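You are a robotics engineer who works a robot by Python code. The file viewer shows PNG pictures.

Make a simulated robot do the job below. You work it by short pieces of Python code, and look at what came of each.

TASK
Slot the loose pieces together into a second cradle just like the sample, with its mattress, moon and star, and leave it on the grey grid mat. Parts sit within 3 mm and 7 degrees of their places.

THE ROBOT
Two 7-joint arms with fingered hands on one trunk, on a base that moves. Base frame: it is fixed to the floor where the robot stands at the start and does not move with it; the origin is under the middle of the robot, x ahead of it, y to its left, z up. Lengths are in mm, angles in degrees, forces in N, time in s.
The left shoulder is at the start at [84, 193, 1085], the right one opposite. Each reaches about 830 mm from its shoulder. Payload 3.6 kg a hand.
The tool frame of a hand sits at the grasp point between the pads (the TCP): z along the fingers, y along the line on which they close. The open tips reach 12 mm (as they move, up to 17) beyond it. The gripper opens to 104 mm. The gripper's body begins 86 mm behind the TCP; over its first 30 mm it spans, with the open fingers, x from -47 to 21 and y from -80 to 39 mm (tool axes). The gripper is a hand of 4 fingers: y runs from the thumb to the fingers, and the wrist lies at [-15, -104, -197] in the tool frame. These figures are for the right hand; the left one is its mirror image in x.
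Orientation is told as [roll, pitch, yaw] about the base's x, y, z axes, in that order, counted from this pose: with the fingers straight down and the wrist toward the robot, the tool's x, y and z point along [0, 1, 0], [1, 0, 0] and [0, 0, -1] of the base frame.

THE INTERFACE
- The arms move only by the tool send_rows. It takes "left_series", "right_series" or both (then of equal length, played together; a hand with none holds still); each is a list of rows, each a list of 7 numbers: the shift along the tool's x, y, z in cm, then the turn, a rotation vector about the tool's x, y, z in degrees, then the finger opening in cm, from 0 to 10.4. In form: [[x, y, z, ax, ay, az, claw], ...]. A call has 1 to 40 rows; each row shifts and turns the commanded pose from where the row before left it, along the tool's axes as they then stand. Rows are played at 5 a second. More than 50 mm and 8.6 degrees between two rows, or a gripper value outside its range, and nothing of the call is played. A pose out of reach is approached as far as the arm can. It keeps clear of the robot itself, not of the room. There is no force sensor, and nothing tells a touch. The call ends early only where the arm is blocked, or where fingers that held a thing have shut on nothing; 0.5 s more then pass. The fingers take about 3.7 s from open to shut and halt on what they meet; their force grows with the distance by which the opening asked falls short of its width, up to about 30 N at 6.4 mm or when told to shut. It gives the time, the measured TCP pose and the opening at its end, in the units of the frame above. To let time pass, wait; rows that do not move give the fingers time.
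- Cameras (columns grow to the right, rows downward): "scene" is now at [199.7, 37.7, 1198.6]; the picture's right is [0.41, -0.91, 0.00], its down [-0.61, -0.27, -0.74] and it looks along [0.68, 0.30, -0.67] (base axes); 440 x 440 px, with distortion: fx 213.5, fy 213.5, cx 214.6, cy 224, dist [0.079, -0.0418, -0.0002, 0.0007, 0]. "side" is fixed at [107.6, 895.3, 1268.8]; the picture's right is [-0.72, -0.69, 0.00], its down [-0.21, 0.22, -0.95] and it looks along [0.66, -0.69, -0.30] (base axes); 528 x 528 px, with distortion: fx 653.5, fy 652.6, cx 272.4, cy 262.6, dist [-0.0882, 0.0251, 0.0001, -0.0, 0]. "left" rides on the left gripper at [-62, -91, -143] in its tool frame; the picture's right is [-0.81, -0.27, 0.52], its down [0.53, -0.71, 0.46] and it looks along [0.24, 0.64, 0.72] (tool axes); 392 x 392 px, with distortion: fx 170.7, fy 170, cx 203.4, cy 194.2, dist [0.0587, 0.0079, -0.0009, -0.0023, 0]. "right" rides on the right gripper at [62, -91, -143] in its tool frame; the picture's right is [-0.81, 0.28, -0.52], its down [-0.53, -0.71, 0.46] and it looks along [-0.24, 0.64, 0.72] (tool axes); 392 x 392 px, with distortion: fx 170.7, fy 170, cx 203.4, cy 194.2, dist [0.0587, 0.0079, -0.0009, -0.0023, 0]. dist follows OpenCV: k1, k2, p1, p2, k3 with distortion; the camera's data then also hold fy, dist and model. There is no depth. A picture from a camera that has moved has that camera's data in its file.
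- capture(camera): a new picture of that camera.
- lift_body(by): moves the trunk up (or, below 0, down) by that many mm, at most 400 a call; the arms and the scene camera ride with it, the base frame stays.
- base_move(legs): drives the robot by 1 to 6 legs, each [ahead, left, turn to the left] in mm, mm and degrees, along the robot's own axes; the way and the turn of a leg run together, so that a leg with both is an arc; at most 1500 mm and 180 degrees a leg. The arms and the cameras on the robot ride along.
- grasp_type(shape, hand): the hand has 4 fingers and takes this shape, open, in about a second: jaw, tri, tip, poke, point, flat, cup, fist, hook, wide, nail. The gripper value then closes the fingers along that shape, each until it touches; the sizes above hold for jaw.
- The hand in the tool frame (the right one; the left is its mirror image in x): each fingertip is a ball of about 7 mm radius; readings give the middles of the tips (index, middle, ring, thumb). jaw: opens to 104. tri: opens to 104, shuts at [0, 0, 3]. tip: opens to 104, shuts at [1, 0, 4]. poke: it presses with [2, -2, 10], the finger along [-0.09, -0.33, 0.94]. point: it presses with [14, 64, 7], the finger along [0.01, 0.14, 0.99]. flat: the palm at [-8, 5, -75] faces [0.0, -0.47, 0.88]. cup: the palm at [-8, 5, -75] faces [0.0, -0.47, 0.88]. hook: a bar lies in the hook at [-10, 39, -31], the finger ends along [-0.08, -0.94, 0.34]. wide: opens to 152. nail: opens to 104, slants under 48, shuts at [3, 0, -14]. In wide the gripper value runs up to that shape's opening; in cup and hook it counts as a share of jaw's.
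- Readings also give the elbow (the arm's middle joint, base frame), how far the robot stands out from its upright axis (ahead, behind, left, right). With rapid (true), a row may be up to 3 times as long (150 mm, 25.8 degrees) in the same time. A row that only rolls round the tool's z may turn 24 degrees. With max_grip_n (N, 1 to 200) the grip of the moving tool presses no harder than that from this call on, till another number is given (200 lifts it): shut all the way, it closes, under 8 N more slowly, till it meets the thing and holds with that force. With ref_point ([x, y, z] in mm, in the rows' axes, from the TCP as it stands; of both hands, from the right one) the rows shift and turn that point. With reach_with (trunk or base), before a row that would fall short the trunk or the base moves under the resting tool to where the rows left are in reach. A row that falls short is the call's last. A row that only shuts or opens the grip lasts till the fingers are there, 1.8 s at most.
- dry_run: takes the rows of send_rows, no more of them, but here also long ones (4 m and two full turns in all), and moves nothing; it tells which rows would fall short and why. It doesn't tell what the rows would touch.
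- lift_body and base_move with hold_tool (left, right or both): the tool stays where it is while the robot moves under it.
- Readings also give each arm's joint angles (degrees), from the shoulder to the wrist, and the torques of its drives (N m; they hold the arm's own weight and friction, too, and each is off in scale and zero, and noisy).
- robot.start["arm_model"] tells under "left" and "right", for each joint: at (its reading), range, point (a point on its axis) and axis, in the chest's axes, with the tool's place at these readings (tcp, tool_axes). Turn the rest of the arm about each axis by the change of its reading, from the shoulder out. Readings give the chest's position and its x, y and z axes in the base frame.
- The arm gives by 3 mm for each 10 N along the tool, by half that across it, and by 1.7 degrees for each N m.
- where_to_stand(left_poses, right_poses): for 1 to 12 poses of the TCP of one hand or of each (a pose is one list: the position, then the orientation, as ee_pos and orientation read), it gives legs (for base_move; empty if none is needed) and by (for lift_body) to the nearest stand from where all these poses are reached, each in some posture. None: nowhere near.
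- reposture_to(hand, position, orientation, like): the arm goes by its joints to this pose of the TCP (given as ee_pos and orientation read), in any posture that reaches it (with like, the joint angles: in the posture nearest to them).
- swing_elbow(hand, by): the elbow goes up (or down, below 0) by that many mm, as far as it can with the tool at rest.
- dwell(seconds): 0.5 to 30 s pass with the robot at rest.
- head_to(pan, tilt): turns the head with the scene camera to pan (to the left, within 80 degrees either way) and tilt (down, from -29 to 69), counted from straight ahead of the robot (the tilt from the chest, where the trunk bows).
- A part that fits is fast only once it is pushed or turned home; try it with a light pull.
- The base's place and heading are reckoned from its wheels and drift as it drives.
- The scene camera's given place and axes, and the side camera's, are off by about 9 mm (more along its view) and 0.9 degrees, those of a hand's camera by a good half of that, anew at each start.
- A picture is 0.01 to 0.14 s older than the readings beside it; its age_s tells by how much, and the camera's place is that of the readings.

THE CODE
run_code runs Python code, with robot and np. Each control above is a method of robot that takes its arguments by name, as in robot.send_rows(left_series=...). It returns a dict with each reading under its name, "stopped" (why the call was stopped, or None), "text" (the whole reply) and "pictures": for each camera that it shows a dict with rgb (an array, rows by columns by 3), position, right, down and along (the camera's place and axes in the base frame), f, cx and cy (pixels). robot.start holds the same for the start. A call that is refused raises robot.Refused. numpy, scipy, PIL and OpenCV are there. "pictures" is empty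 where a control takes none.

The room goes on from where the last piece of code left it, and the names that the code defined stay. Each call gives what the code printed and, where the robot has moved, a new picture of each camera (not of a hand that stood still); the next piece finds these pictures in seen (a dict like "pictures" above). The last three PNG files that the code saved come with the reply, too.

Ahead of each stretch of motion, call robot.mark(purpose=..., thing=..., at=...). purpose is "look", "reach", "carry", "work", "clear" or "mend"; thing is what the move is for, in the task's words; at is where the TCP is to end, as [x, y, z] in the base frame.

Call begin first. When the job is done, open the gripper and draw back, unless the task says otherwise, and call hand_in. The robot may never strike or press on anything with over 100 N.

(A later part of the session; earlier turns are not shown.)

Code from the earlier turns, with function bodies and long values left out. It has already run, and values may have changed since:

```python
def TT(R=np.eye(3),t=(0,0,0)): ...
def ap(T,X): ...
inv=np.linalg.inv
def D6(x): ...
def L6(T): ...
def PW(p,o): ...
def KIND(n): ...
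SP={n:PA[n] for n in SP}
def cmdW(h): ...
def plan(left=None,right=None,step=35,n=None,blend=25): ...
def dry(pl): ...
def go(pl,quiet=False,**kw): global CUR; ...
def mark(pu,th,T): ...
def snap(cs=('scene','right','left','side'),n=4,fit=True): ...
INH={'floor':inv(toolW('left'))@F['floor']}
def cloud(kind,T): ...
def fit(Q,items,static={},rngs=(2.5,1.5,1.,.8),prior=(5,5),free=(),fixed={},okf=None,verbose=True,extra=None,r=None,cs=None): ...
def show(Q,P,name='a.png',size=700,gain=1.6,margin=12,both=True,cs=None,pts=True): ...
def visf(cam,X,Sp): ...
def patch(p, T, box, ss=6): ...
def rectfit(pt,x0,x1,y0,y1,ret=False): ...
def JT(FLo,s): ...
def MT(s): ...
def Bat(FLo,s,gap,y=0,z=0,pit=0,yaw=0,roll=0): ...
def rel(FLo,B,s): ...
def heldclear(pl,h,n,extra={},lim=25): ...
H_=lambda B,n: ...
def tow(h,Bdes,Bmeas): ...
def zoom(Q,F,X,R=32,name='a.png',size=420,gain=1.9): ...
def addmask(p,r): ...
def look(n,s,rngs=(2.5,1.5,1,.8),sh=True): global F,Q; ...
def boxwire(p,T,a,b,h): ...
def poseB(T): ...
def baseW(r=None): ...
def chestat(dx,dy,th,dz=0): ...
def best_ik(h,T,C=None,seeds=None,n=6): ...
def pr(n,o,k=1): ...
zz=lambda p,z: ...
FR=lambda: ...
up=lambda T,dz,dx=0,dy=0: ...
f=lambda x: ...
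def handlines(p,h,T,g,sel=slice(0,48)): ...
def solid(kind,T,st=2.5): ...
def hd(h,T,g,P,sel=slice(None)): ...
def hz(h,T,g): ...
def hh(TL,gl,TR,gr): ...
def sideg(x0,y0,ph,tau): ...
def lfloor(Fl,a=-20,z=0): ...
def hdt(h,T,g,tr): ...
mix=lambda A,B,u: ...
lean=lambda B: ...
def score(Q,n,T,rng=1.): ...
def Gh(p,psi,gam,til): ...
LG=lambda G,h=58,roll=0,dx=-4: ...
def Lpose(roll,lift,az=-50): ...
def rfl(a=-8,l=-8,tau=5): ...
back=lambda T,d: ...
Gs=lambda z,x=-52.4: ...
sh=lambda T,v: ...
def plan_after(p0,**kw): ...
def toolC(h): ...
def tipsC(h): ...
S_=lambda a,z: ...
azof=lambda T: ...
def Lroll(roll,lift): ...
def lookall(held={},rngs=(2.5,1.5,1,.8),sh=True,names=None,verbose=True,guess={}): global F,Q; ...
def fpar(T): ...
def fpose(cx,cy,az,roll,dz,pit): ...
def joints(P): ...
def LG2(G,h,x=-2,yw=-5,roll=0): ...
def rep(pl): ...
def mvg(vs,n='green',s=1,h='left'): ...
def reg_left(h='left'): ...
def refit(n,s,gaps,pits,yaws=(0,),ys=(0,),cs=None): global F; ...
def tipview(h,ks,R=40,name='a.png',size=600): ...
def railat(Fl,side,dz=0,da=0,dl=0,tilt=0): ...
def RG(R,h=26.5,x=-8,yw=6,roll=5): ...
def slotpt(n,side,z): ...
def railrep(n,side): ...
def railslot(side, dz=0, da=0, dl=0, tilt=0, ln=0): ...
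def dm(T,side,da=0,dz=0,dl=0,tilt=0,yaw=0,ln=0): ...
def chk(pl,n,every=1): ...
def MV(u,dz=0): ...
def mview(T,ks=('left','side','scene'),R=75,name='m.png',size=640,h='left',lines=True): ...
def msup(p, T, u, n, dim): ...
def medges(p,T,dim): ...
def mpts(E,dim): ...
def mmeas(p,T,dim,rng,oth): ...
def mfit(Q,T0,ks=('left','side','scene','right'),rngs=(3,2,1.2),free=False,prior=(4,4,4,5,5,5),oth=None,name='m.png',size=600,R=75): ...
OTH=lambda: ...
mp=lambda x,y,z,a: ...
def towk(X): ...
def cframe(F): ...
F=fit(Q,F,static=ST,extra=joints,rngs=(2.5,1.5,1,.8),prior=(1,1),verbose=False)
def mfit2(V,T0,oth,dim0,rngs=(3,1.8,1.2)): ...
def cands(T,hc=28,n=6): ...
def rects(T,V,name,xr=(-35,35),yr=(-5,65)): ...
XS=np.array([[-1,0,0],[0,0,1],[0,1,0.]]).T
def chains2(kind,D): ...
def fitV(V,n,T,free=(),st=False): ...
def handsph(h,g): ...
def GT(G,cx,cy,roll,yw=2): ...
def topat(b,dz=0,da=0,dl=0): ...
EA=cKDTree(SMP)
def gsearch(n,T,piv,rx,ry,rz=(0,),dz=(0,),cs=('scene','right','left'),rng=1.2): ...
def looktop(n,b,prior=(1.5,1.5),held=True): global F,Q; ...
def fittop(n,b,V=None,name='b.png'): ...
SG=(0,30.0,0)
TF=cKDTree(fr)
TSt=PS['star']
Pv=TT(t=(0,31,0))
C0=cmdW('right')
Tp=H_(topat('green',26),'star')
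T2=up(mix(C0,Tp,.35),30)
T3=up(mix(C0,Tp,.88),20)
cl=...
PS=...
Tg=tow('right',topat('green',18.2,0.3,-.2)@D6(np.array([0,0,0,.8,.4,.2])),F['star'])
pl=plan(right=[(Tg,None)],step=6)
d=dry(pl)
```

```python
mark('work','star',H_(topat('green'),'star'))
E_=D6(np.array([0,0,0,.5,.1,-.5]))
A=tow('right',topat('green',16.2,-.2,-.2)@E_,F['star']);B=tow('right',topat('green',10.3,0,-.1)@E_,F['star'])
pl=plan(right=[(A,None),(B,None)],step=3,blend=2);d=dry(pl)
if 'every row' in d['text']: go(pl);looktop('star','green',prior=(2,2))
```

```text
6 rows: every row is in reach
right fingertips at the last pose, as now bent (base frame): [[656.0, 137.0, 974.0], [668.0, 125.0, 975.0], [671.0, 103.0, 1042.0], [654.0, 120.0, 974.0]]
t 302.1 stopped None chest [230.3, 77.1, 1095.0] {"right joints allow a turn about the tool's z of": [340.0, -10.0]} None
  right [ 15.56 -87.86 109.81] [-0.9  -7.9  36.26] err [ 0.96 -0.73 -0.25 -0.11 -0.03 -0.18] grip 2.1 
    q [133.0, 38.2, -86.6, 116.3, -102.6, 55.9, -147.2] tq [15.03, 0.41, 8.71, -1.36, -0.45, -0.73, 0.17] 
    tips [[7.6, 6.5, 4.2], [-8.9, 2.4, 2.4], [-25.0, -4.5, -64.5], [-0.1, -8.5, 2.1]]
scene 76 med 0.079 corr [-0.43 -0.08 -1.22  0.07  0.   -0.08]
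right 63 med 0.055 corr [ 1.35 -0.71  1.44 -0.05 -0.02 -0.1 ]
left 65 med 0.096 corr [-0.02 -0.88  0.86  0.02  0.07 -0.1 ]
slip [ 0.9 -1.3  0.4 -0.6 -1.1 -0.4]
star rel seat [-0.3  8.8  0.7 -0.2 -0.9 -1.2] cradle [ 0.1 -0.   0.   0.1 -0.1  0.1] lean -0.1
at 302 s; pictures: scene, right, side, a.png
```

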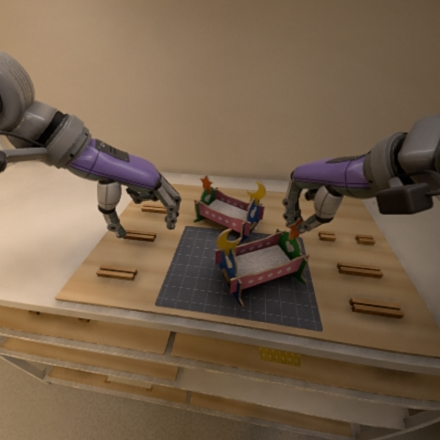

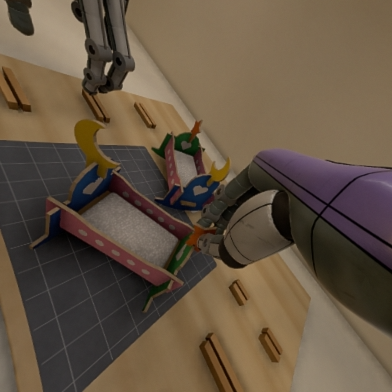

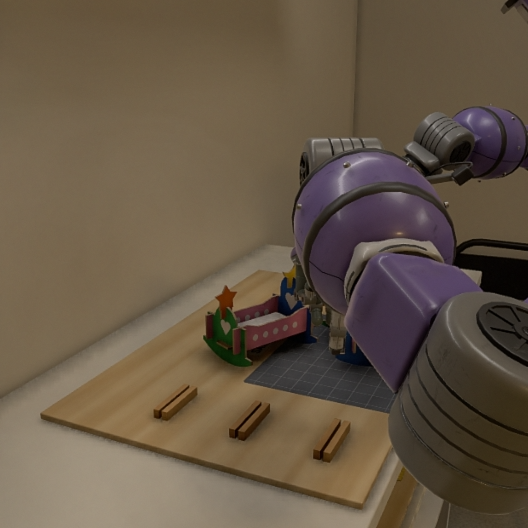

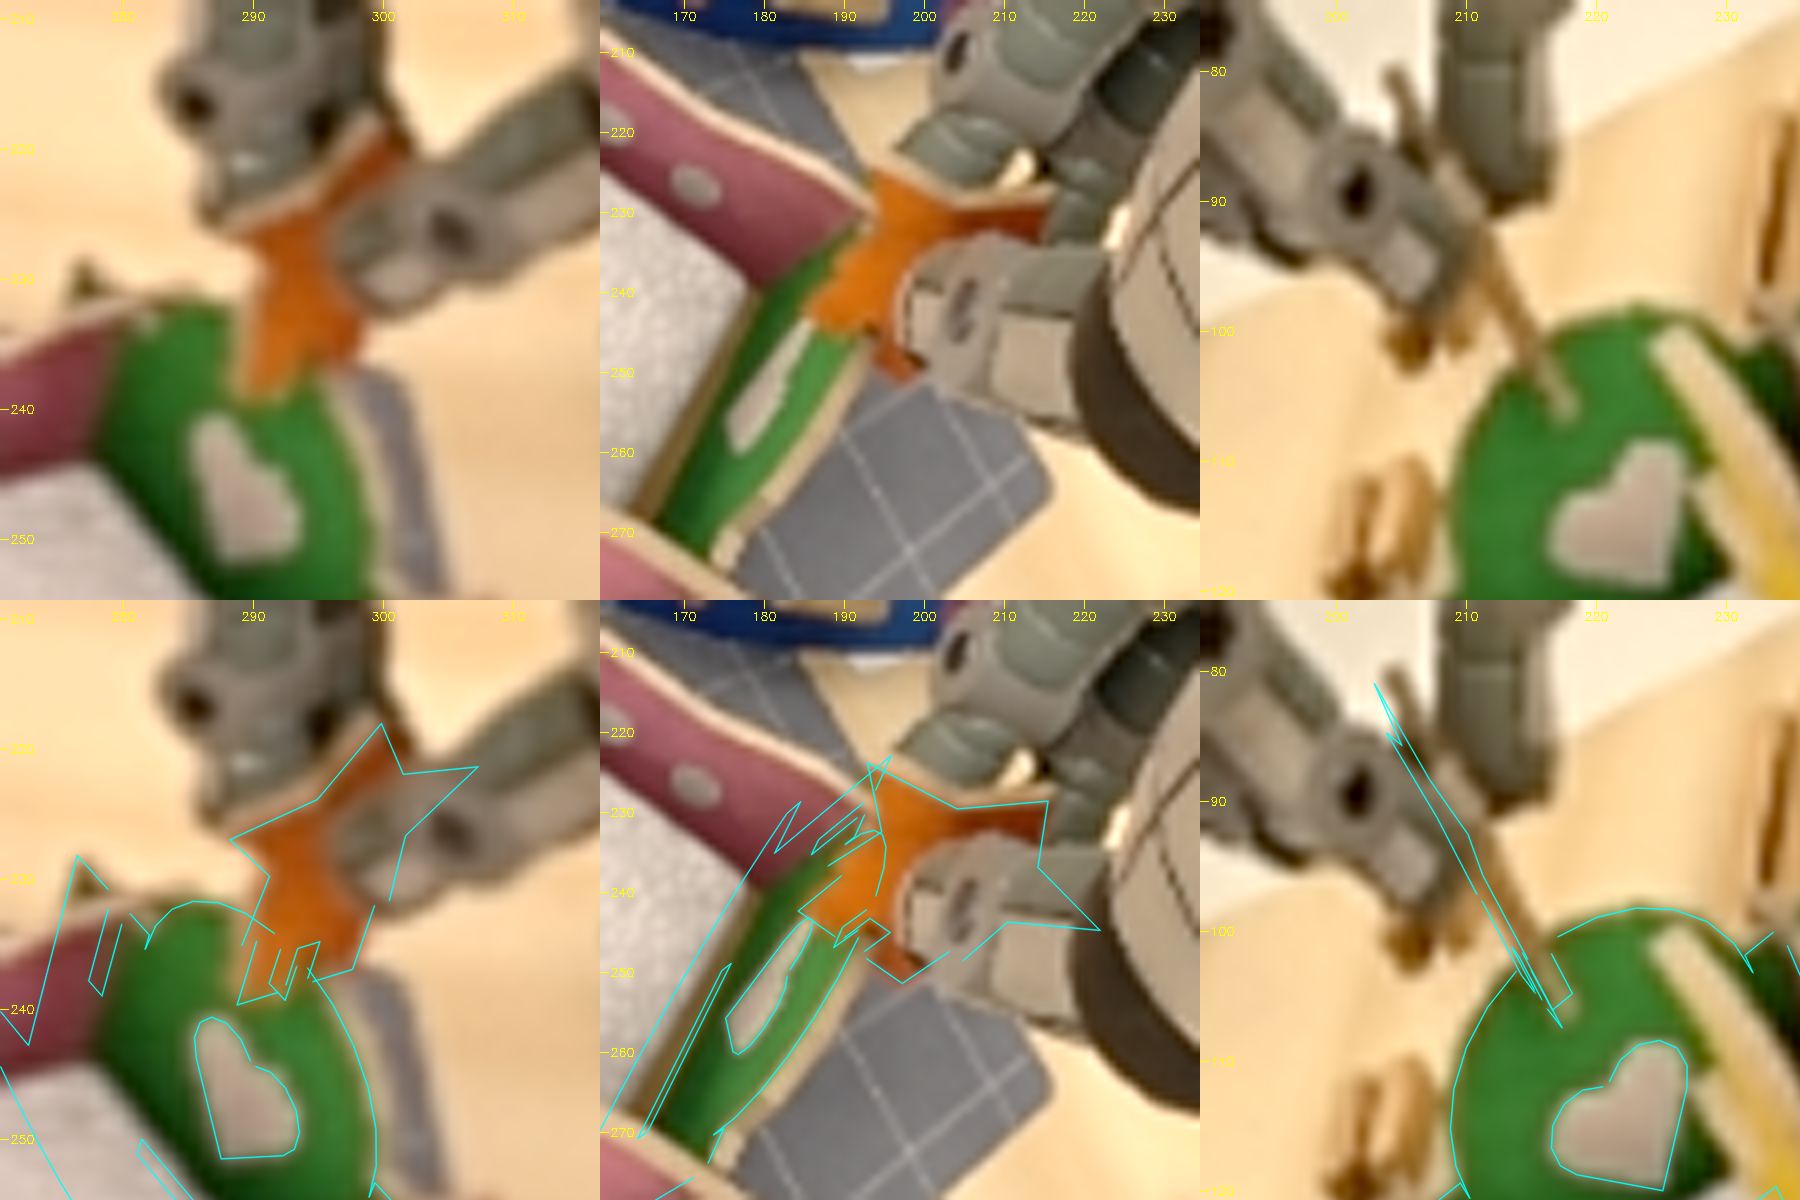

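```python
C0=cmdW('right');A=sh(C0,topat('green')[:3,:3]@[.1,-9.4,-.3])
pl=plan(right=[(A,None)],step=2.6);d=dry(pl)
if 'every row' in d['text']: go(pl);looktop('star','green',prior=(2,2))
```

```text
7 rows: every row is in reach
right fingertips at the last pose, as now bent (base frame): [[656.0, 137.0, 965.0], [668.0, 125.0, 966.0], [671.0, 103.0, 1032.0], [654.0, 120.0, 965.0]]
t 303.8 stopped None chest [230.3, 77.1, 1095.0] {"right joints allow a turn about the tool's z of": [340.0, -10.0]} None
  right [ 15.86 -87.32 100.11] [-0.9  -7.9  36.26] err [ 1.12  0.01  0.15 -0.11 -0.03 -0.18] grip 2.8 
    q [131.9, 38.4, -87.1, 116.7, -104.1, 55.3, -146.8] tq [15.28, 0.77, 8.41, -1.04, -0.47, -0.74, 0.18] 
    tips [[9.2, 5.1, 3.7], [-8.9, 2.4, 2.4], [-25.0, -4.5, -64.5], [-0.1, -8.5, 2.1]]
scene 74 med 0.075 corr [-0.69 -0.08 -1.22  0.07  0.04 -0.08]
right 59 med 0.057 corr [ 1.14 -0.13 -0.43 -0.05 -0.   -0.21]
left 66 med 0.1 corr [ 0.12 -0.98  0.86  0.01  0.06 -0.09]
slip [-0.2 -0.2  1.  -0.9  0.2  0.8]
star rel seat [-0.2 -0.2  0.3 -1.1 -0.7 -0.5] cradle [ 0.1  0.  -0.   0.  -0.1  0.1] lean -0.0
at 304 s; pictures: scene, right, side, a.png
```

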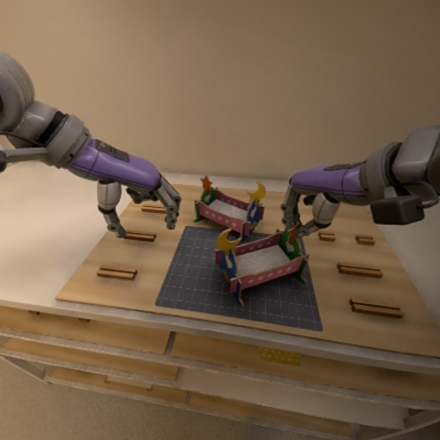

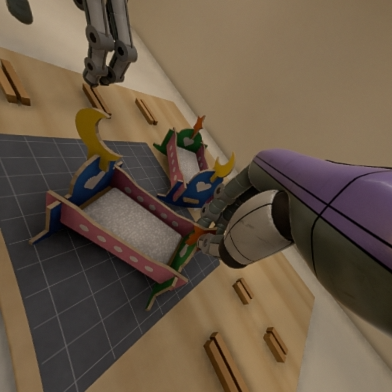

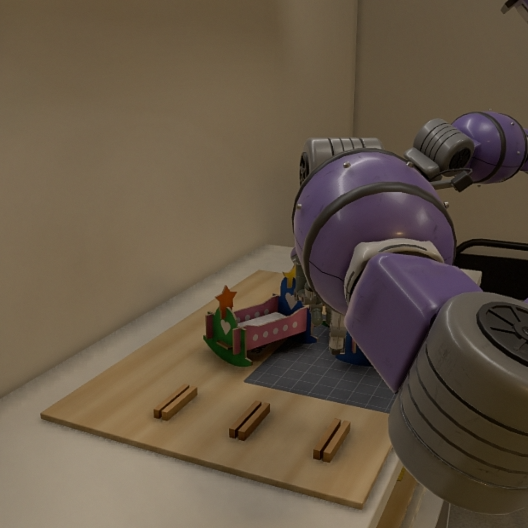

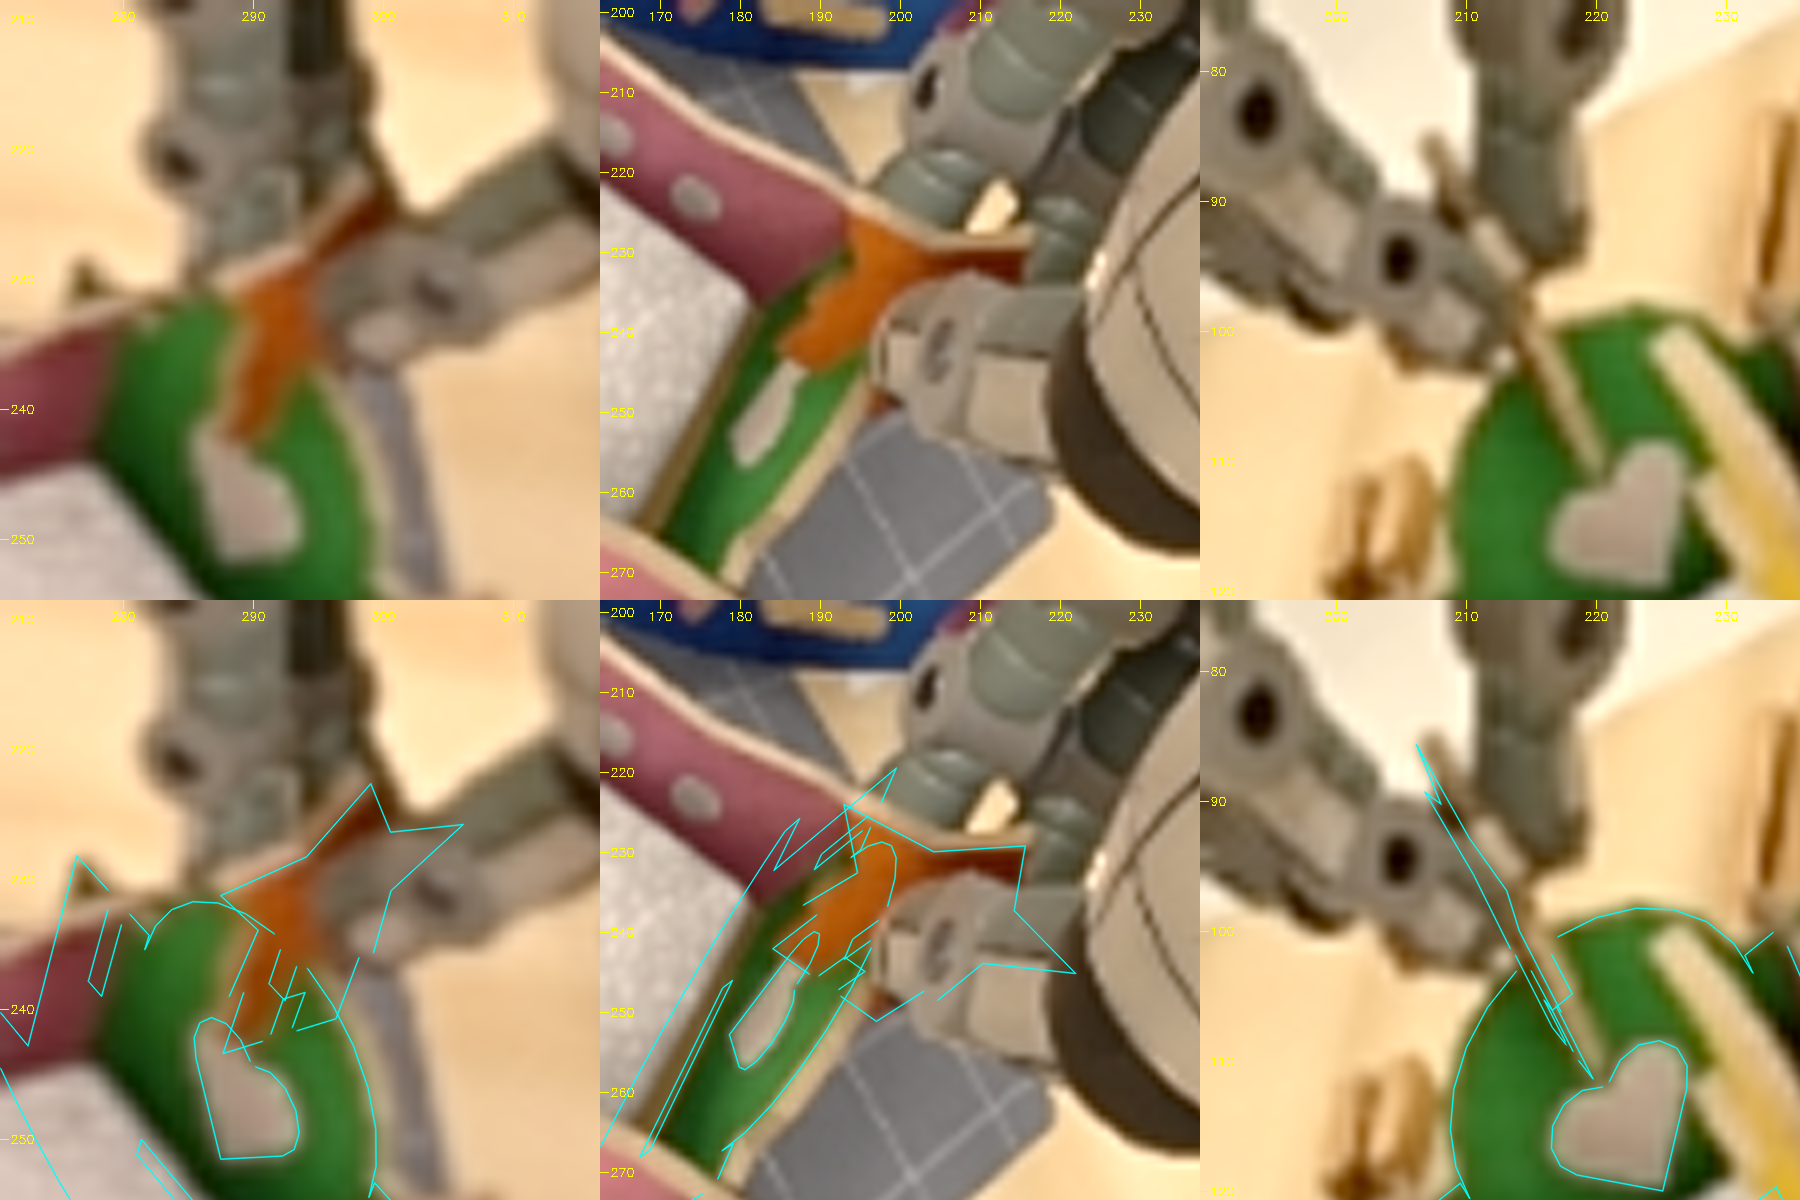

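```python
C0=cmdW('right');mark('clear','star',up(C0,45))
go({'right':[(C0,22.)]*3},quiet=True);looktop('star','green',prior=(1,2),held=False);print(ap(inv(F['star']),tipsC('right')).round(1))
def nominal(C):
    Fl=C@TT(t=(0,0,26.65-28.2));return {'floor':Fl,'railA':railat(Fl,1),'railB':railat(Fl,-1),'green':Bat(Fl,1,-9.65,0,0,0,0),'blue':Bat(Fl,-1,-9.65,0,0,0,0),'moon':C@TT(XS,(-59.8,0,84.4-28.2)),'star':C@TT(XS,(59.8,0,66.3-28.2))}
MID={'floor':0,'railA':17,'railB':17,'green':41,'blue':50,'moon':26,'star':23}
def report():
    N=nominal(cframe(F))
    for n in N:
        D_=inv(N[n])@F[n];m=np.array([(0,MID[n],0.)]);print('%-6s middle off %.1f mm, origin off %.1f mm, turned %.1f deg'%(n,np.linalg.norm(ap(D_,m)-m),np.linalg.norm(D_[:3,3]),np.linalg.norm(L6(D_)[3:])),L6(D_).round(1))
    c=np.vstack([cloud(KIND(n),F[n]) for n in F]);print('extent',c.min(0).round(0),c.max(0).round(0))
Q=snap(('scene','right','left'),n=8);g=dict(F);g['floor']=nominal(cframe(F))['floor']
okf=lambda n:(lambda m,tg,u,X:tg in('tab','tabend')) if n=='floor' else None
F=fit(Q,g,static=SP,extra=joints,okf=okf,prior=(1.5,2),rngs=(2,1.2,.8));report();show(Q,F,'b.png',pts=False)
MDIM=np.array([52.37,26.05,11.6,2.5]);M=mfit(Q,cframe(F)@TT(t=(1.9,-.6,0)),ks=('left','scene','right'),oth=OTH(),rngs=(2,1.2),prior=(4,4,.3,.2,.1,4));print('mattress',L6(inv(cframe(F))@M).round(2))
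```

```text
scene 75 med 0.078 corr [-0.56 -0.16 -1.21  0.06  0.02 -0.08]
right 58 med 0.054 corr [ 1.08 -0.04 -0.27 -0.05  0.   -0.21]
left 67 med 0.094 corr [ 0.21 -0.84  0.85  0.02  0.03 -0.1 ]
star rel seat [ 0.   0.   1.  -0.6  0.9 -0.5] cradle [ 0.1 -0.  -0.   0.1 -0.1  0.1] lean -0.0
[[ 10.7  32.2  15.9]
 [ -7.8  32.5  18.8]
 [-25.4  87.4 -11.5]
 [ -2.1  29.5 -18.9]]
scene 75 med 0.08 corr [-0.59 -0.12 -1.22  0.07  0.02 -0.08]
right 58 med 0.051 corr [ 1.08 -0.04 -0.26 -0.05  0.   -0.21]
left 65 med 0.088 corr [ 0.18 -0.87  0.82  0.02  0.04 -0.1 ]
floor [-12.32 -36.52  26.19] chg [ 0.34 -0.06 -0.06 -0.08  0.02  0.03] sd [0.34 0.22 0.13 0.26 0.12 0.21] {'scene': (3, 0.6), 'left': (3, 1.0)}
blue [-41.98  16.18  -0.63] chg [-0.01 -0.    0.    0.   -0.   -0.01] sd [0.11 0.1  0.09 0.07 0.07 0.11] {'scene': (24, 0.8), 'right': (50, 0.7), 'left': (59, 0.6)}
green [ 17.05 -88.55  -0.26] chg [ 0.18 -0.09 -0.01 -0.02 -0.06  0.2 ] sd [0.22 0.16 0.14 0.11 0.12 0.22] {'scene': (27, 0.8), 'right': (36, 0.6), 'left': (35, 0.3)}
railB [-40.02 -52.36  25.84] chg [-0.    0.07 -0.03  0.02 -0.05 -0.12] sd [0.07 0.15 0.06 0.07 0.07 0.16] {'scene': (55, 0.4), 'right': (77, 0.6), 'left': (10, 0.4)}
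railA [ 15.48 -20.25  29.87] chg [-0.24  0.01 -0.02  0.05 -0.65 -1.  ] sd [0.28 0.6  0.34 0.19 0.61 0.95] {'scene': (43, 1.1), 'right': (44, 1.1)}
moon [-41.7   15.58  84.05] chg [ 0.01  0.06 -0.02 -0.08 -0.08  0.05] sd [0.23 0.14 0.23 0.3  0.31 0.36] {'scene': (12, 0.6), 'right': (24, 0.7), 'left': (16, 0.6)}
star [ 17.48 -88.06  66.29] chg [ 0.11  0.11 -0.02 -0.06  0.2   0.1 ] sd [0.57 0.82 0.51 1.22 0.79 0.96] {'scene': (10, 0.3), 'right': (9, 0.4)}
floor  middle off 0.3 mm, origin off 0.3 mm, turned 0.1 deg [ 0.3 -0.  -0.   0.  -0.   0.1]
railA  middle off 4.3 mm, origin off 4.0 mm, turned 6.8 deg [ 0.2  4.   0.1 -6.  -2.3 -2. ]
railB  middle off 0.8 mm, origin off 0.6 mm, turned 0.6 deg [-0.6 -0.   0.2  0.5 -0.   0.3]
green  middle off 0.4 mm, origin off 0.3 mm, turned 0.9 deg [-0.1  0.  -0.2 -0.2  0.9 -0.2]
blue   middle off 0.2 mm, origin off 0.5 mm, turned 0.9 deg [ 0.1  0.   0.5 -0.3  0.8  0.2]
moon   middle off 1.8 mm, origin off 0.6 mm, turned 5.2 deg [-0.5  0.3 -0.1  0.3  0.9 -5.1]
star   middle off 0.4 mm, origin off 0.8 mm, turned 2.3 deg [-0.2  0.3  0.8 -1.   2.1 -0.3]
extent [ -90. -117.   -1.] [ 65.  44. 137.]
chg [-0.68  0.18 -0.24 -0.02 -0.1  -1.32] sd [0.1  0.11 0.15 0.19 0.15 0.16] [52.37 26.05 11.6   2.5 ] {'left': 24, 'scene': 30, 'right': 43} 0.48
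mattress [ 1.22 -0.42 -0.24 -0.02 -0.1  -1.32]
at 305 s; pictures: scene, right, side, a.png, b.png, m.png
```

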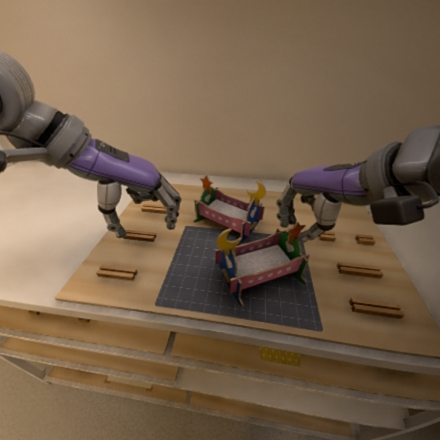

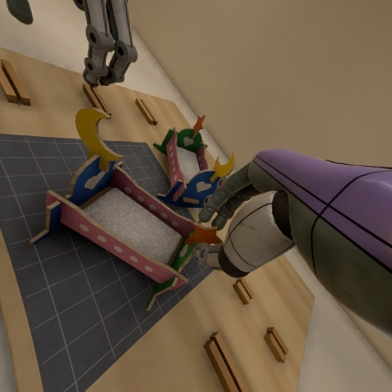

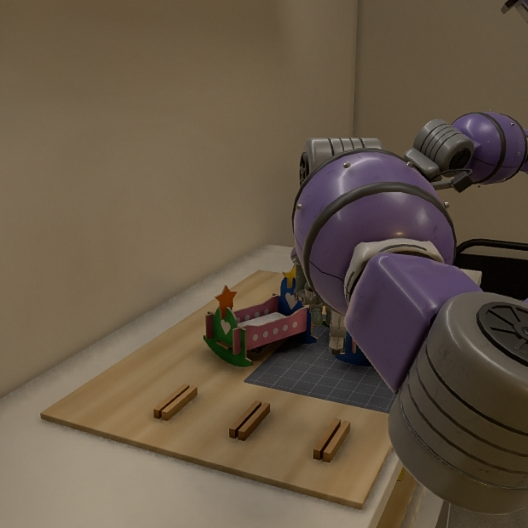

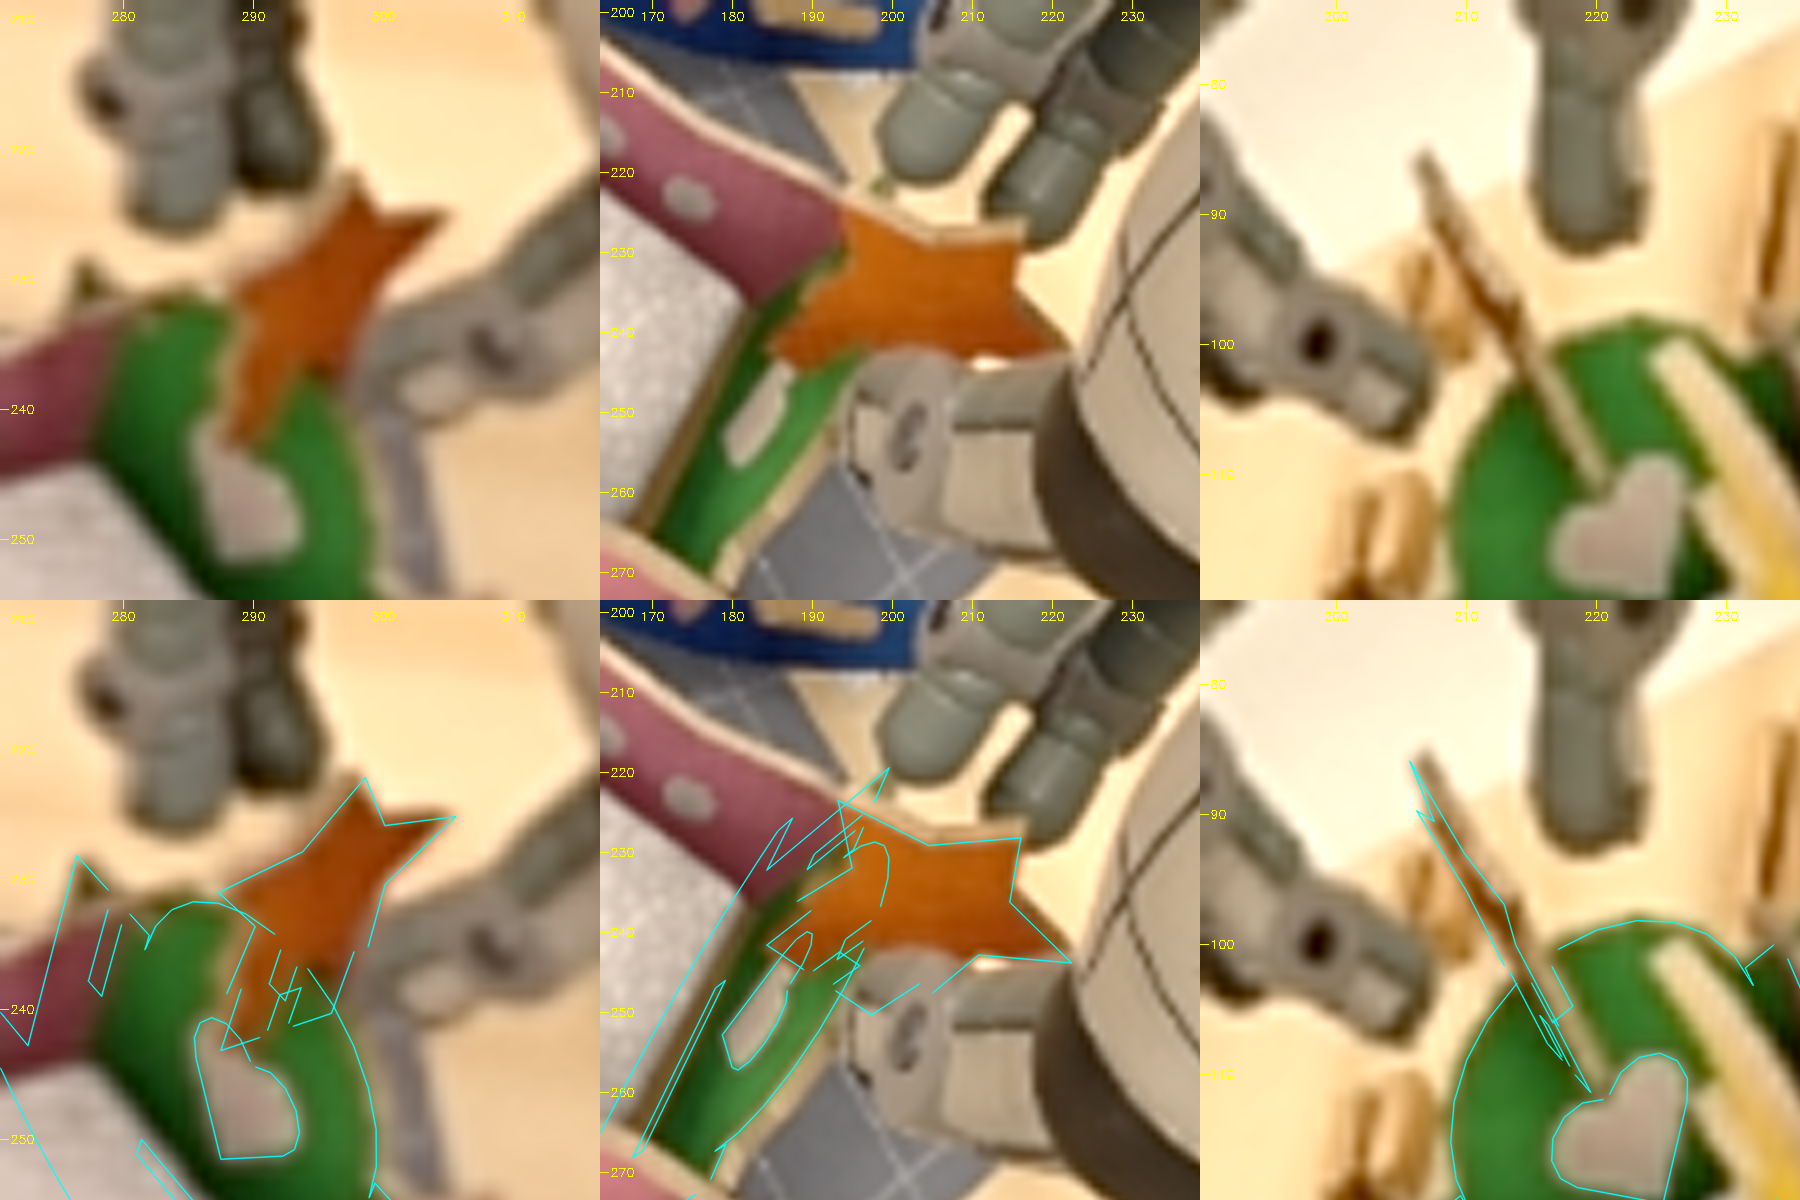

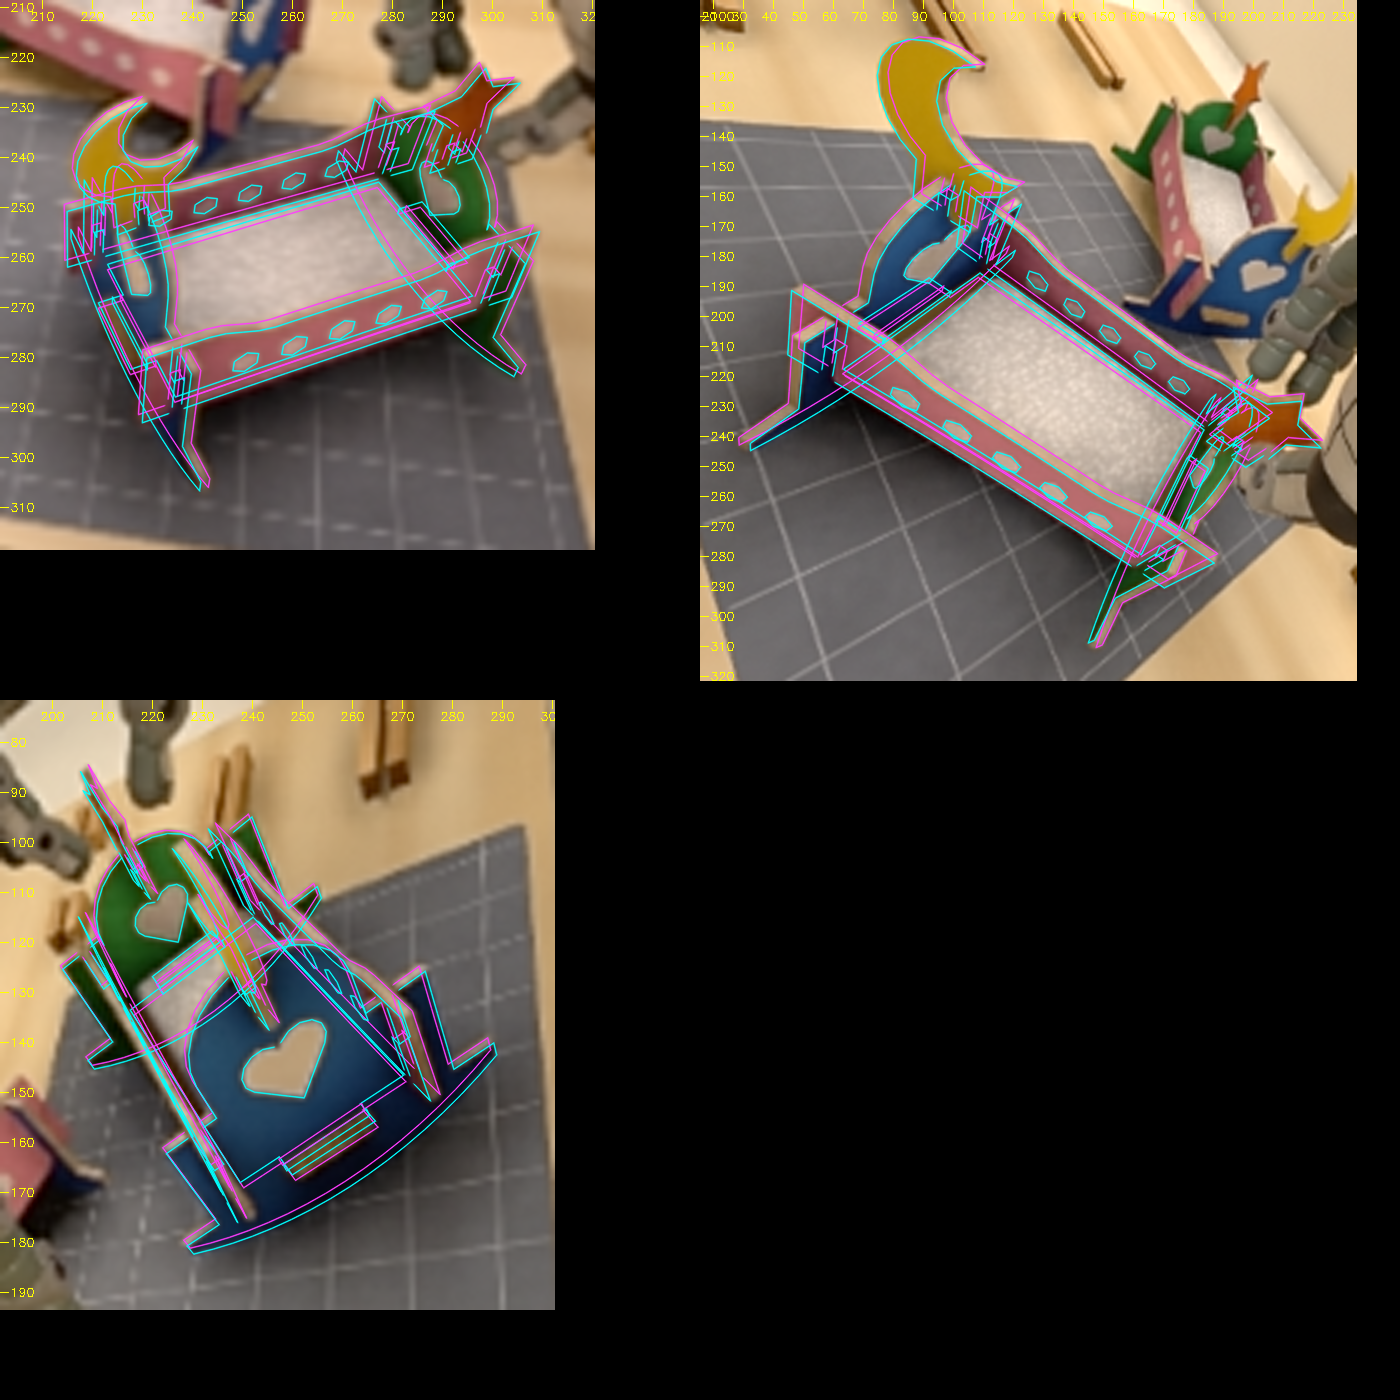

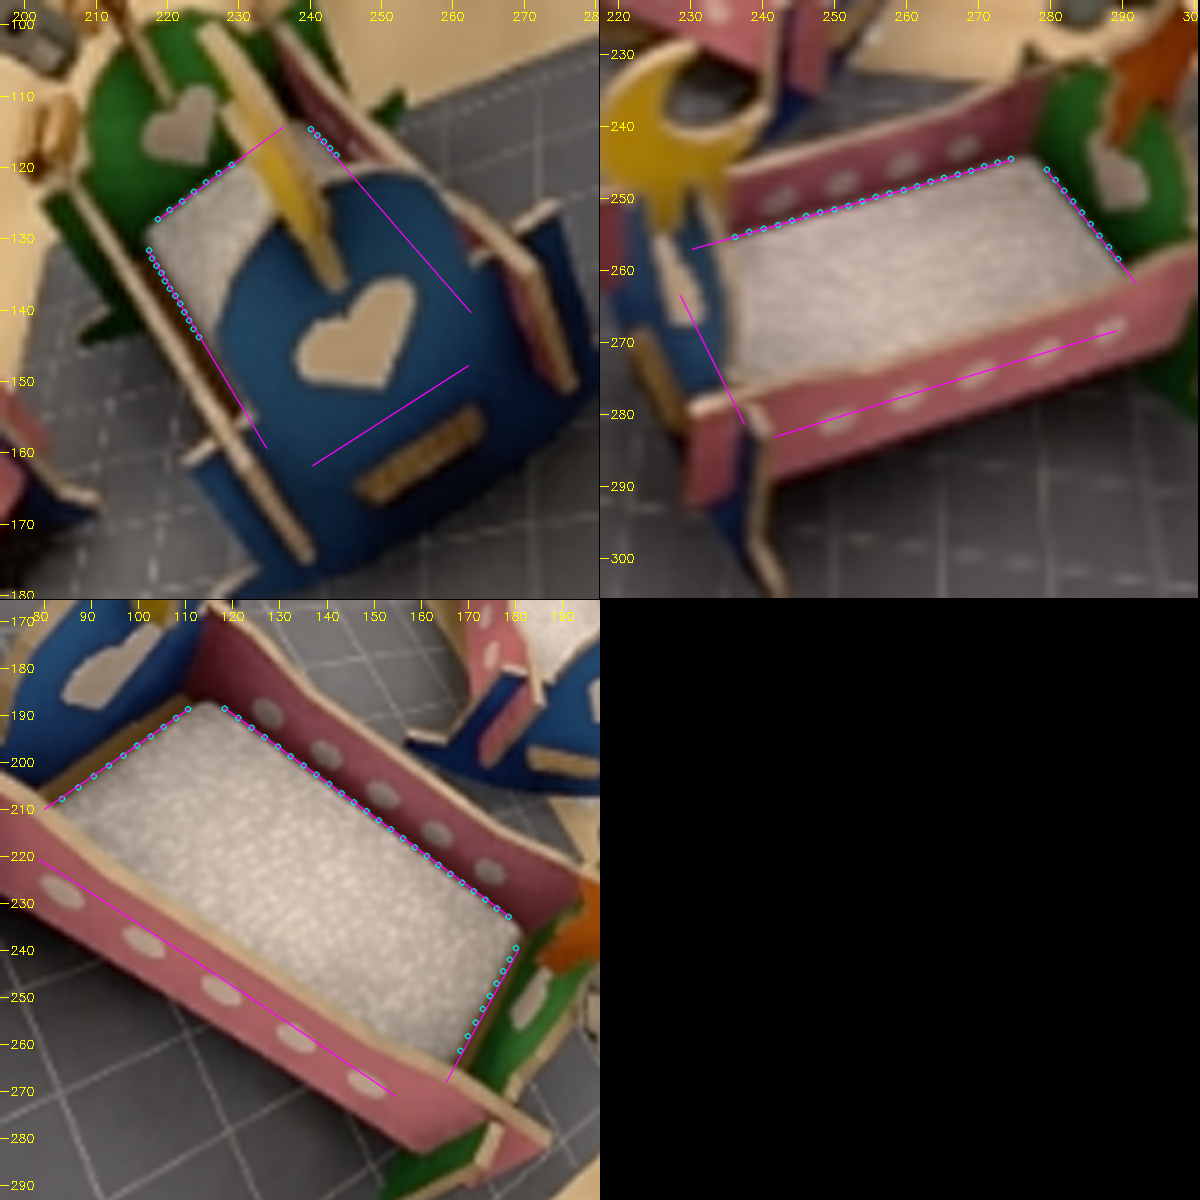

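```python
import inspect
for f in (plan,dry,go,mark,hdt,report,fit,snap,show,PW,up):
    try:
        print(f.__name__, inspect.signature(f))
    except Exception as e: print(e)
T0=cmdW('right'); print(np.round(T0,2))
print(list(F.keys()))
print(type(TF),type(EA))
```

```text
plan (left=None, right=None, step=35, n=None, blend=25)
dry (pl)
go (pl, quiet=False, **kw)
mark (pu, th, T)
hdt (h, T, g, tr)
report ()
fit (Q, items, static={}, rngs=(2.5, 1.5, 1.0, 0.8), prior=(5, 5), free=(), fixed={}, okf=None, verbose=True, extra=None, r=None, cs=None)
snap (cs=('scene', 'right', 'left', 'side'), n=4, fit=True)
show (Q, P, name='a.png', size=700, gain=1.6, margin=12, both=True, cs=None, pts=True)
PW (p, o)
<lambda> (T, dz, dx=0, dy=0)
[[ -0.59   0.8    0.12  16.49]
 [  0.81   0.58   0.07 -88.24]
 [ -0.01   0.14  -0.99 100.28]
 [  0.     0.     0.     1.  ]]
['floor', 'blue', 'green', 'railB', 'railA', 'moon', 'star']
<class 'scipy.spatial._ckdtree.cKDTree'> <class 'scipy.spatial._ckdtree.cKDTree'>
at 305 s; pictures: none, as the robot has not moved
```

```python
T0=cmdW('right')
T1=up(T0,48)
T2=PW((5,-175,175),(0,-8,26))
pl=plan(right=[(T1,28,1.6),(T2,60)],step=30)
d=dry(pl); print(d['text'][:400])
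print(pl if not isinstance(pl,dict) else {k:np.round(v,2).tolist() for k,v in pl.items()})
for s in np.linspace(0,1,7):
    T=mix(T0,T1,s); g=22+6*s
    print(round(s,2), hdt('right',T,g,TF), hdt('right',T,g,EA))
for s in np.linspace(0,1,7):
    T=mix(T1,T2,s); g=28+32*s
    print(round(s,2), hdt('right',T,g,TF), hdt('right',T,g,EA))
```

```text
9 rows: every row is in reach
right fingertips at the last pose, as now bent (base frame): [[683.0, 61.0, 1041.0], [696.0, 48.0, 1041.0], [684.0, 13.0, 1096.0], [664.0, 28.0, 1038.0]]
every row is in reach
right fingertips at the last pose, as now bent (base frame): [[683.0, 61.0, 1041.0], [696.0, 48.0, 1041.0], [684.0, 13.0, 1096.0], [664.0, 28.0, 1038.0]]
Traceback (most recent call last):
  File "code217", line 6, in <module>
    print(pl if not isinstance(pl,dict) else {k:np.round(v,2).tolist() for k,v in pl.items()})
                                                ~~~~~~~~^^^^^
ValueError: setting an array element with a sequence. The requested array has an inhomogeneous shape after 2 dimensions. The detected shape was (9, 2) + inhomogeneous part.
at 305 s; pictures: scene, side
```

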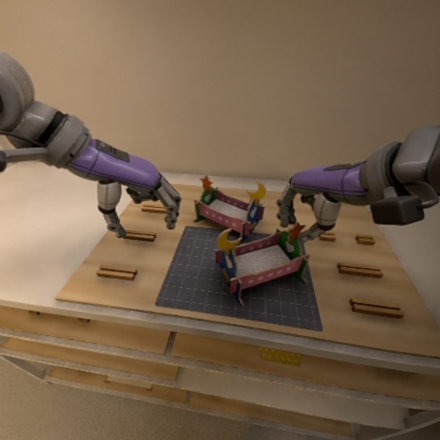

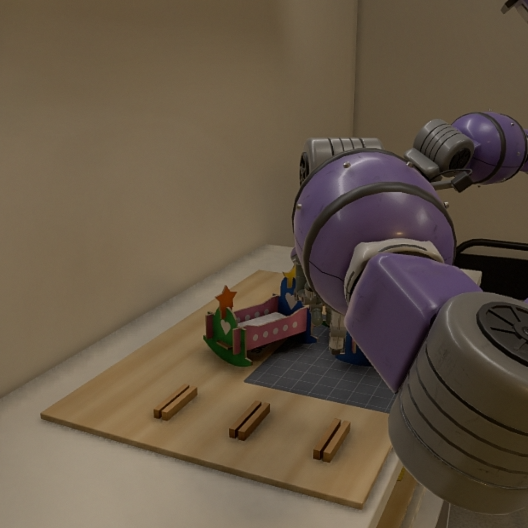

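```python
for s in np.linspace(0,1,7):
    T=mix(T0,T1,s); g=22+6*s
    print(round(s,2), hdt('right',T,g,TF), hdt('right',T,g,EA))
for s in np.linspace(0,1,7):
    T=mix(T1,T2,s); g=28+32*s
    print(round(s,2), hdt('right',T,g,TF), hdt('right',T,g,EA))
for k,v in pl.items():
    print(k)
    for T,g in v: print(np.round(T[:3,3],1),round(g,1))
```

```text
0.0 8.1 46.1
0.17 15.4 47.6
0.33 23.0 49.0
0.5 30.7 50.3
0.67 38.5 52.1
0.83 46.3 54.8
1.0 54.1 57.8
0.0 54.1 57.8
0.17 62.4 66.7
0.33 68.3 77.3
0.5 76.1 89.0
0.67 85.3 101.7
0.83 95.8 115.0
1.0 107.2 128.8
right
[ 16.5 -88.2 104.2] 22.5
[ 16.5 -88.2 113.8] 23.7
[ 16.5 -88.2 129.1] 25.6
[ 15.9 -92.7 144.5] 29.0
[  13.5 -110.7  155.2] 36.3
[  10.1 -136.4  163.1] 45.8
[   7.3 -157.8  169.7] 53.7
[   5.6 -170.7  173.7] 58.4
[   5. -175.  175.] 60.0
at 305 s; pictures: none, as the robot has not moved
```

```python
mark('clear','star',T2)
r=go(pl)
```

```text
t 307.6 stopped None chest [230.2, 77.1, 1095.2] {"right joints allow a turn about the tool's z of": [340.0, -10.0]} None
  right [   3.19 -176.39  174.81] [-0.1  -8.1  25.86] err [-0.45 -2.24 -0.13 -0.1  -0.12  0.14] grip 57.5 
    q [139.4, 50.0, -82.0, 116.2, -92.9, 63.2, -150.0] tq [14.77, -0.05, 7.74, -2.64, -0.41, -0.61, 0.19] 
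    tips [[9.3, 36.9, 3.6], [-8.8, 38.0, 4.5], [-24.6, -6.8, -54.1], [-0.3, -37.4, 2.0]]
at 308 s; pictures: scene, right, side
```

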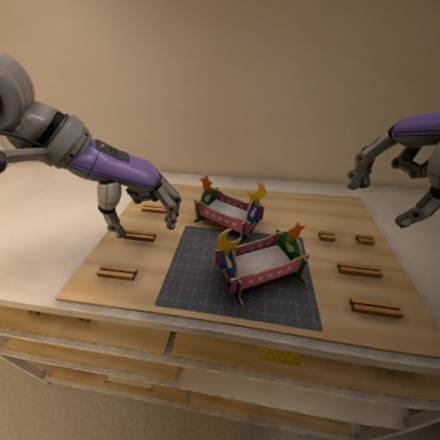

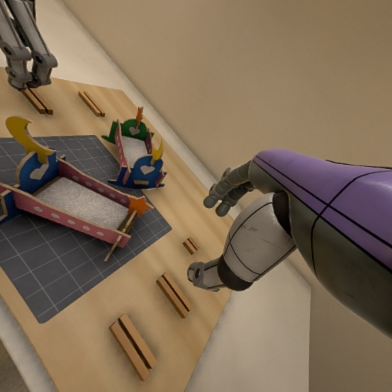

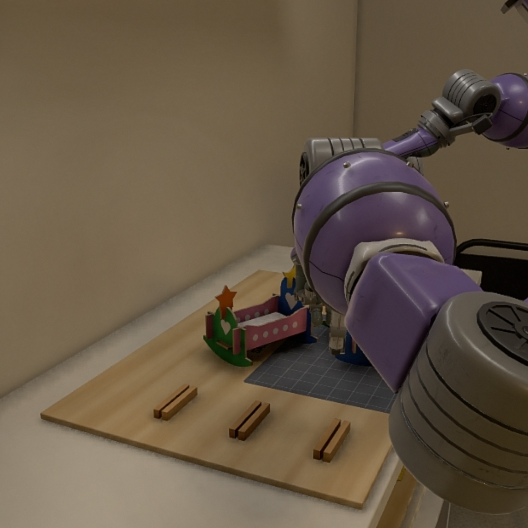

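```python
import copy
Fold=copy.deepcopy(F)
Q=snap(('scene','right','left','side'),6)
print(type(Q), list(Q.keys()))
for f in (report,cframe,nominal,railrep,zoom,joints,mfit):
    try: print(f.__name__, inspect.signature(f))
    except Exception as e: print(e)
try: print(g)
except Exception as e: print(e)
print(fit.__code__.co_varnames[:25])
report()
show(Q,F,'a.png',pts=False)
```

```text
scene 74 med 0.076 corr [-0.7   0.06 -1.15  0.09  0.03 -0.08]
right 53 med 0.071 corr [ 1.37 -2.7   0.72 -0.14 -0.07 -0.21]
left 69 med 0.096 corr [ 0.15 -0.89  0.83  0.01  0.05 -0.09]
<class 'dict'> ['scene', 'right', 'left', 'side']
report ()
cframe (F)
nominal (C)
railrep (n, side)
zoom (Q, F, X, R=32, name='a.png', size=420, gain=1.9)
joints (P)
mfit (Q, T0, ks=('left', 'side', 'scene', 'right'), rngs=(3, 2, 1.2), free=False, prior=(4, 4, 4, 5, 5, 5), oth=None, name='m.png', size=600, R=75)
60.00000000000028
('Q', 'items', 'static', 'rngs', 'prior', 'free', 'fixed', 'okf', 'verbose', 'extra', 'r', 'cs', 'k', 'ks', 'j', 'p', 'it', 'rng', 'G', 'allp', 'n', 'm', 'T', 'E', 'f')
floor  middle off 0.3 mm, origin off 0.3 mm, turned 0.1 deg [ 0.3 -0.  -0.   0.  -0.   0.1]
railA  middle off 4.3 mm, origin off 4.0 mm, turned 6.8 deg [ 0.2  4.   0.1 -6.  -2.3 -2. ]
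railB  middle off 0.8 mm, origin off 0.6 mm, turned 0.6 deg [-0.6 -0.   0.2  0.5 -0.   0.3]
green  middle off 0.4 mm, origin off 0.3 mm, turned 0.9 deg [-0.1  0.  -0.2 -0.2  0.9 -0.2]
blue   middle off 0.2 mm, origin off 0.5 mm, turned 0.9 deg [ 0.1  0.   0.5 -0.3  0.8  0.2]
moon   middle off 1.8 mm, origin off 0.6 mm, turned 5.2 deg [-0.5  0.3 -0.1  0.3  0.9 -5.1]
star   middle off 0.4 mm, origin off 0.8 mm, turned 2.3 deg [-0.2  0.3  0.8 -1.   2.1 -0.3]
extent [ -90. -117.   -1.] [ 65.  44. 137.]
at 308 s; pictures: a.png
```

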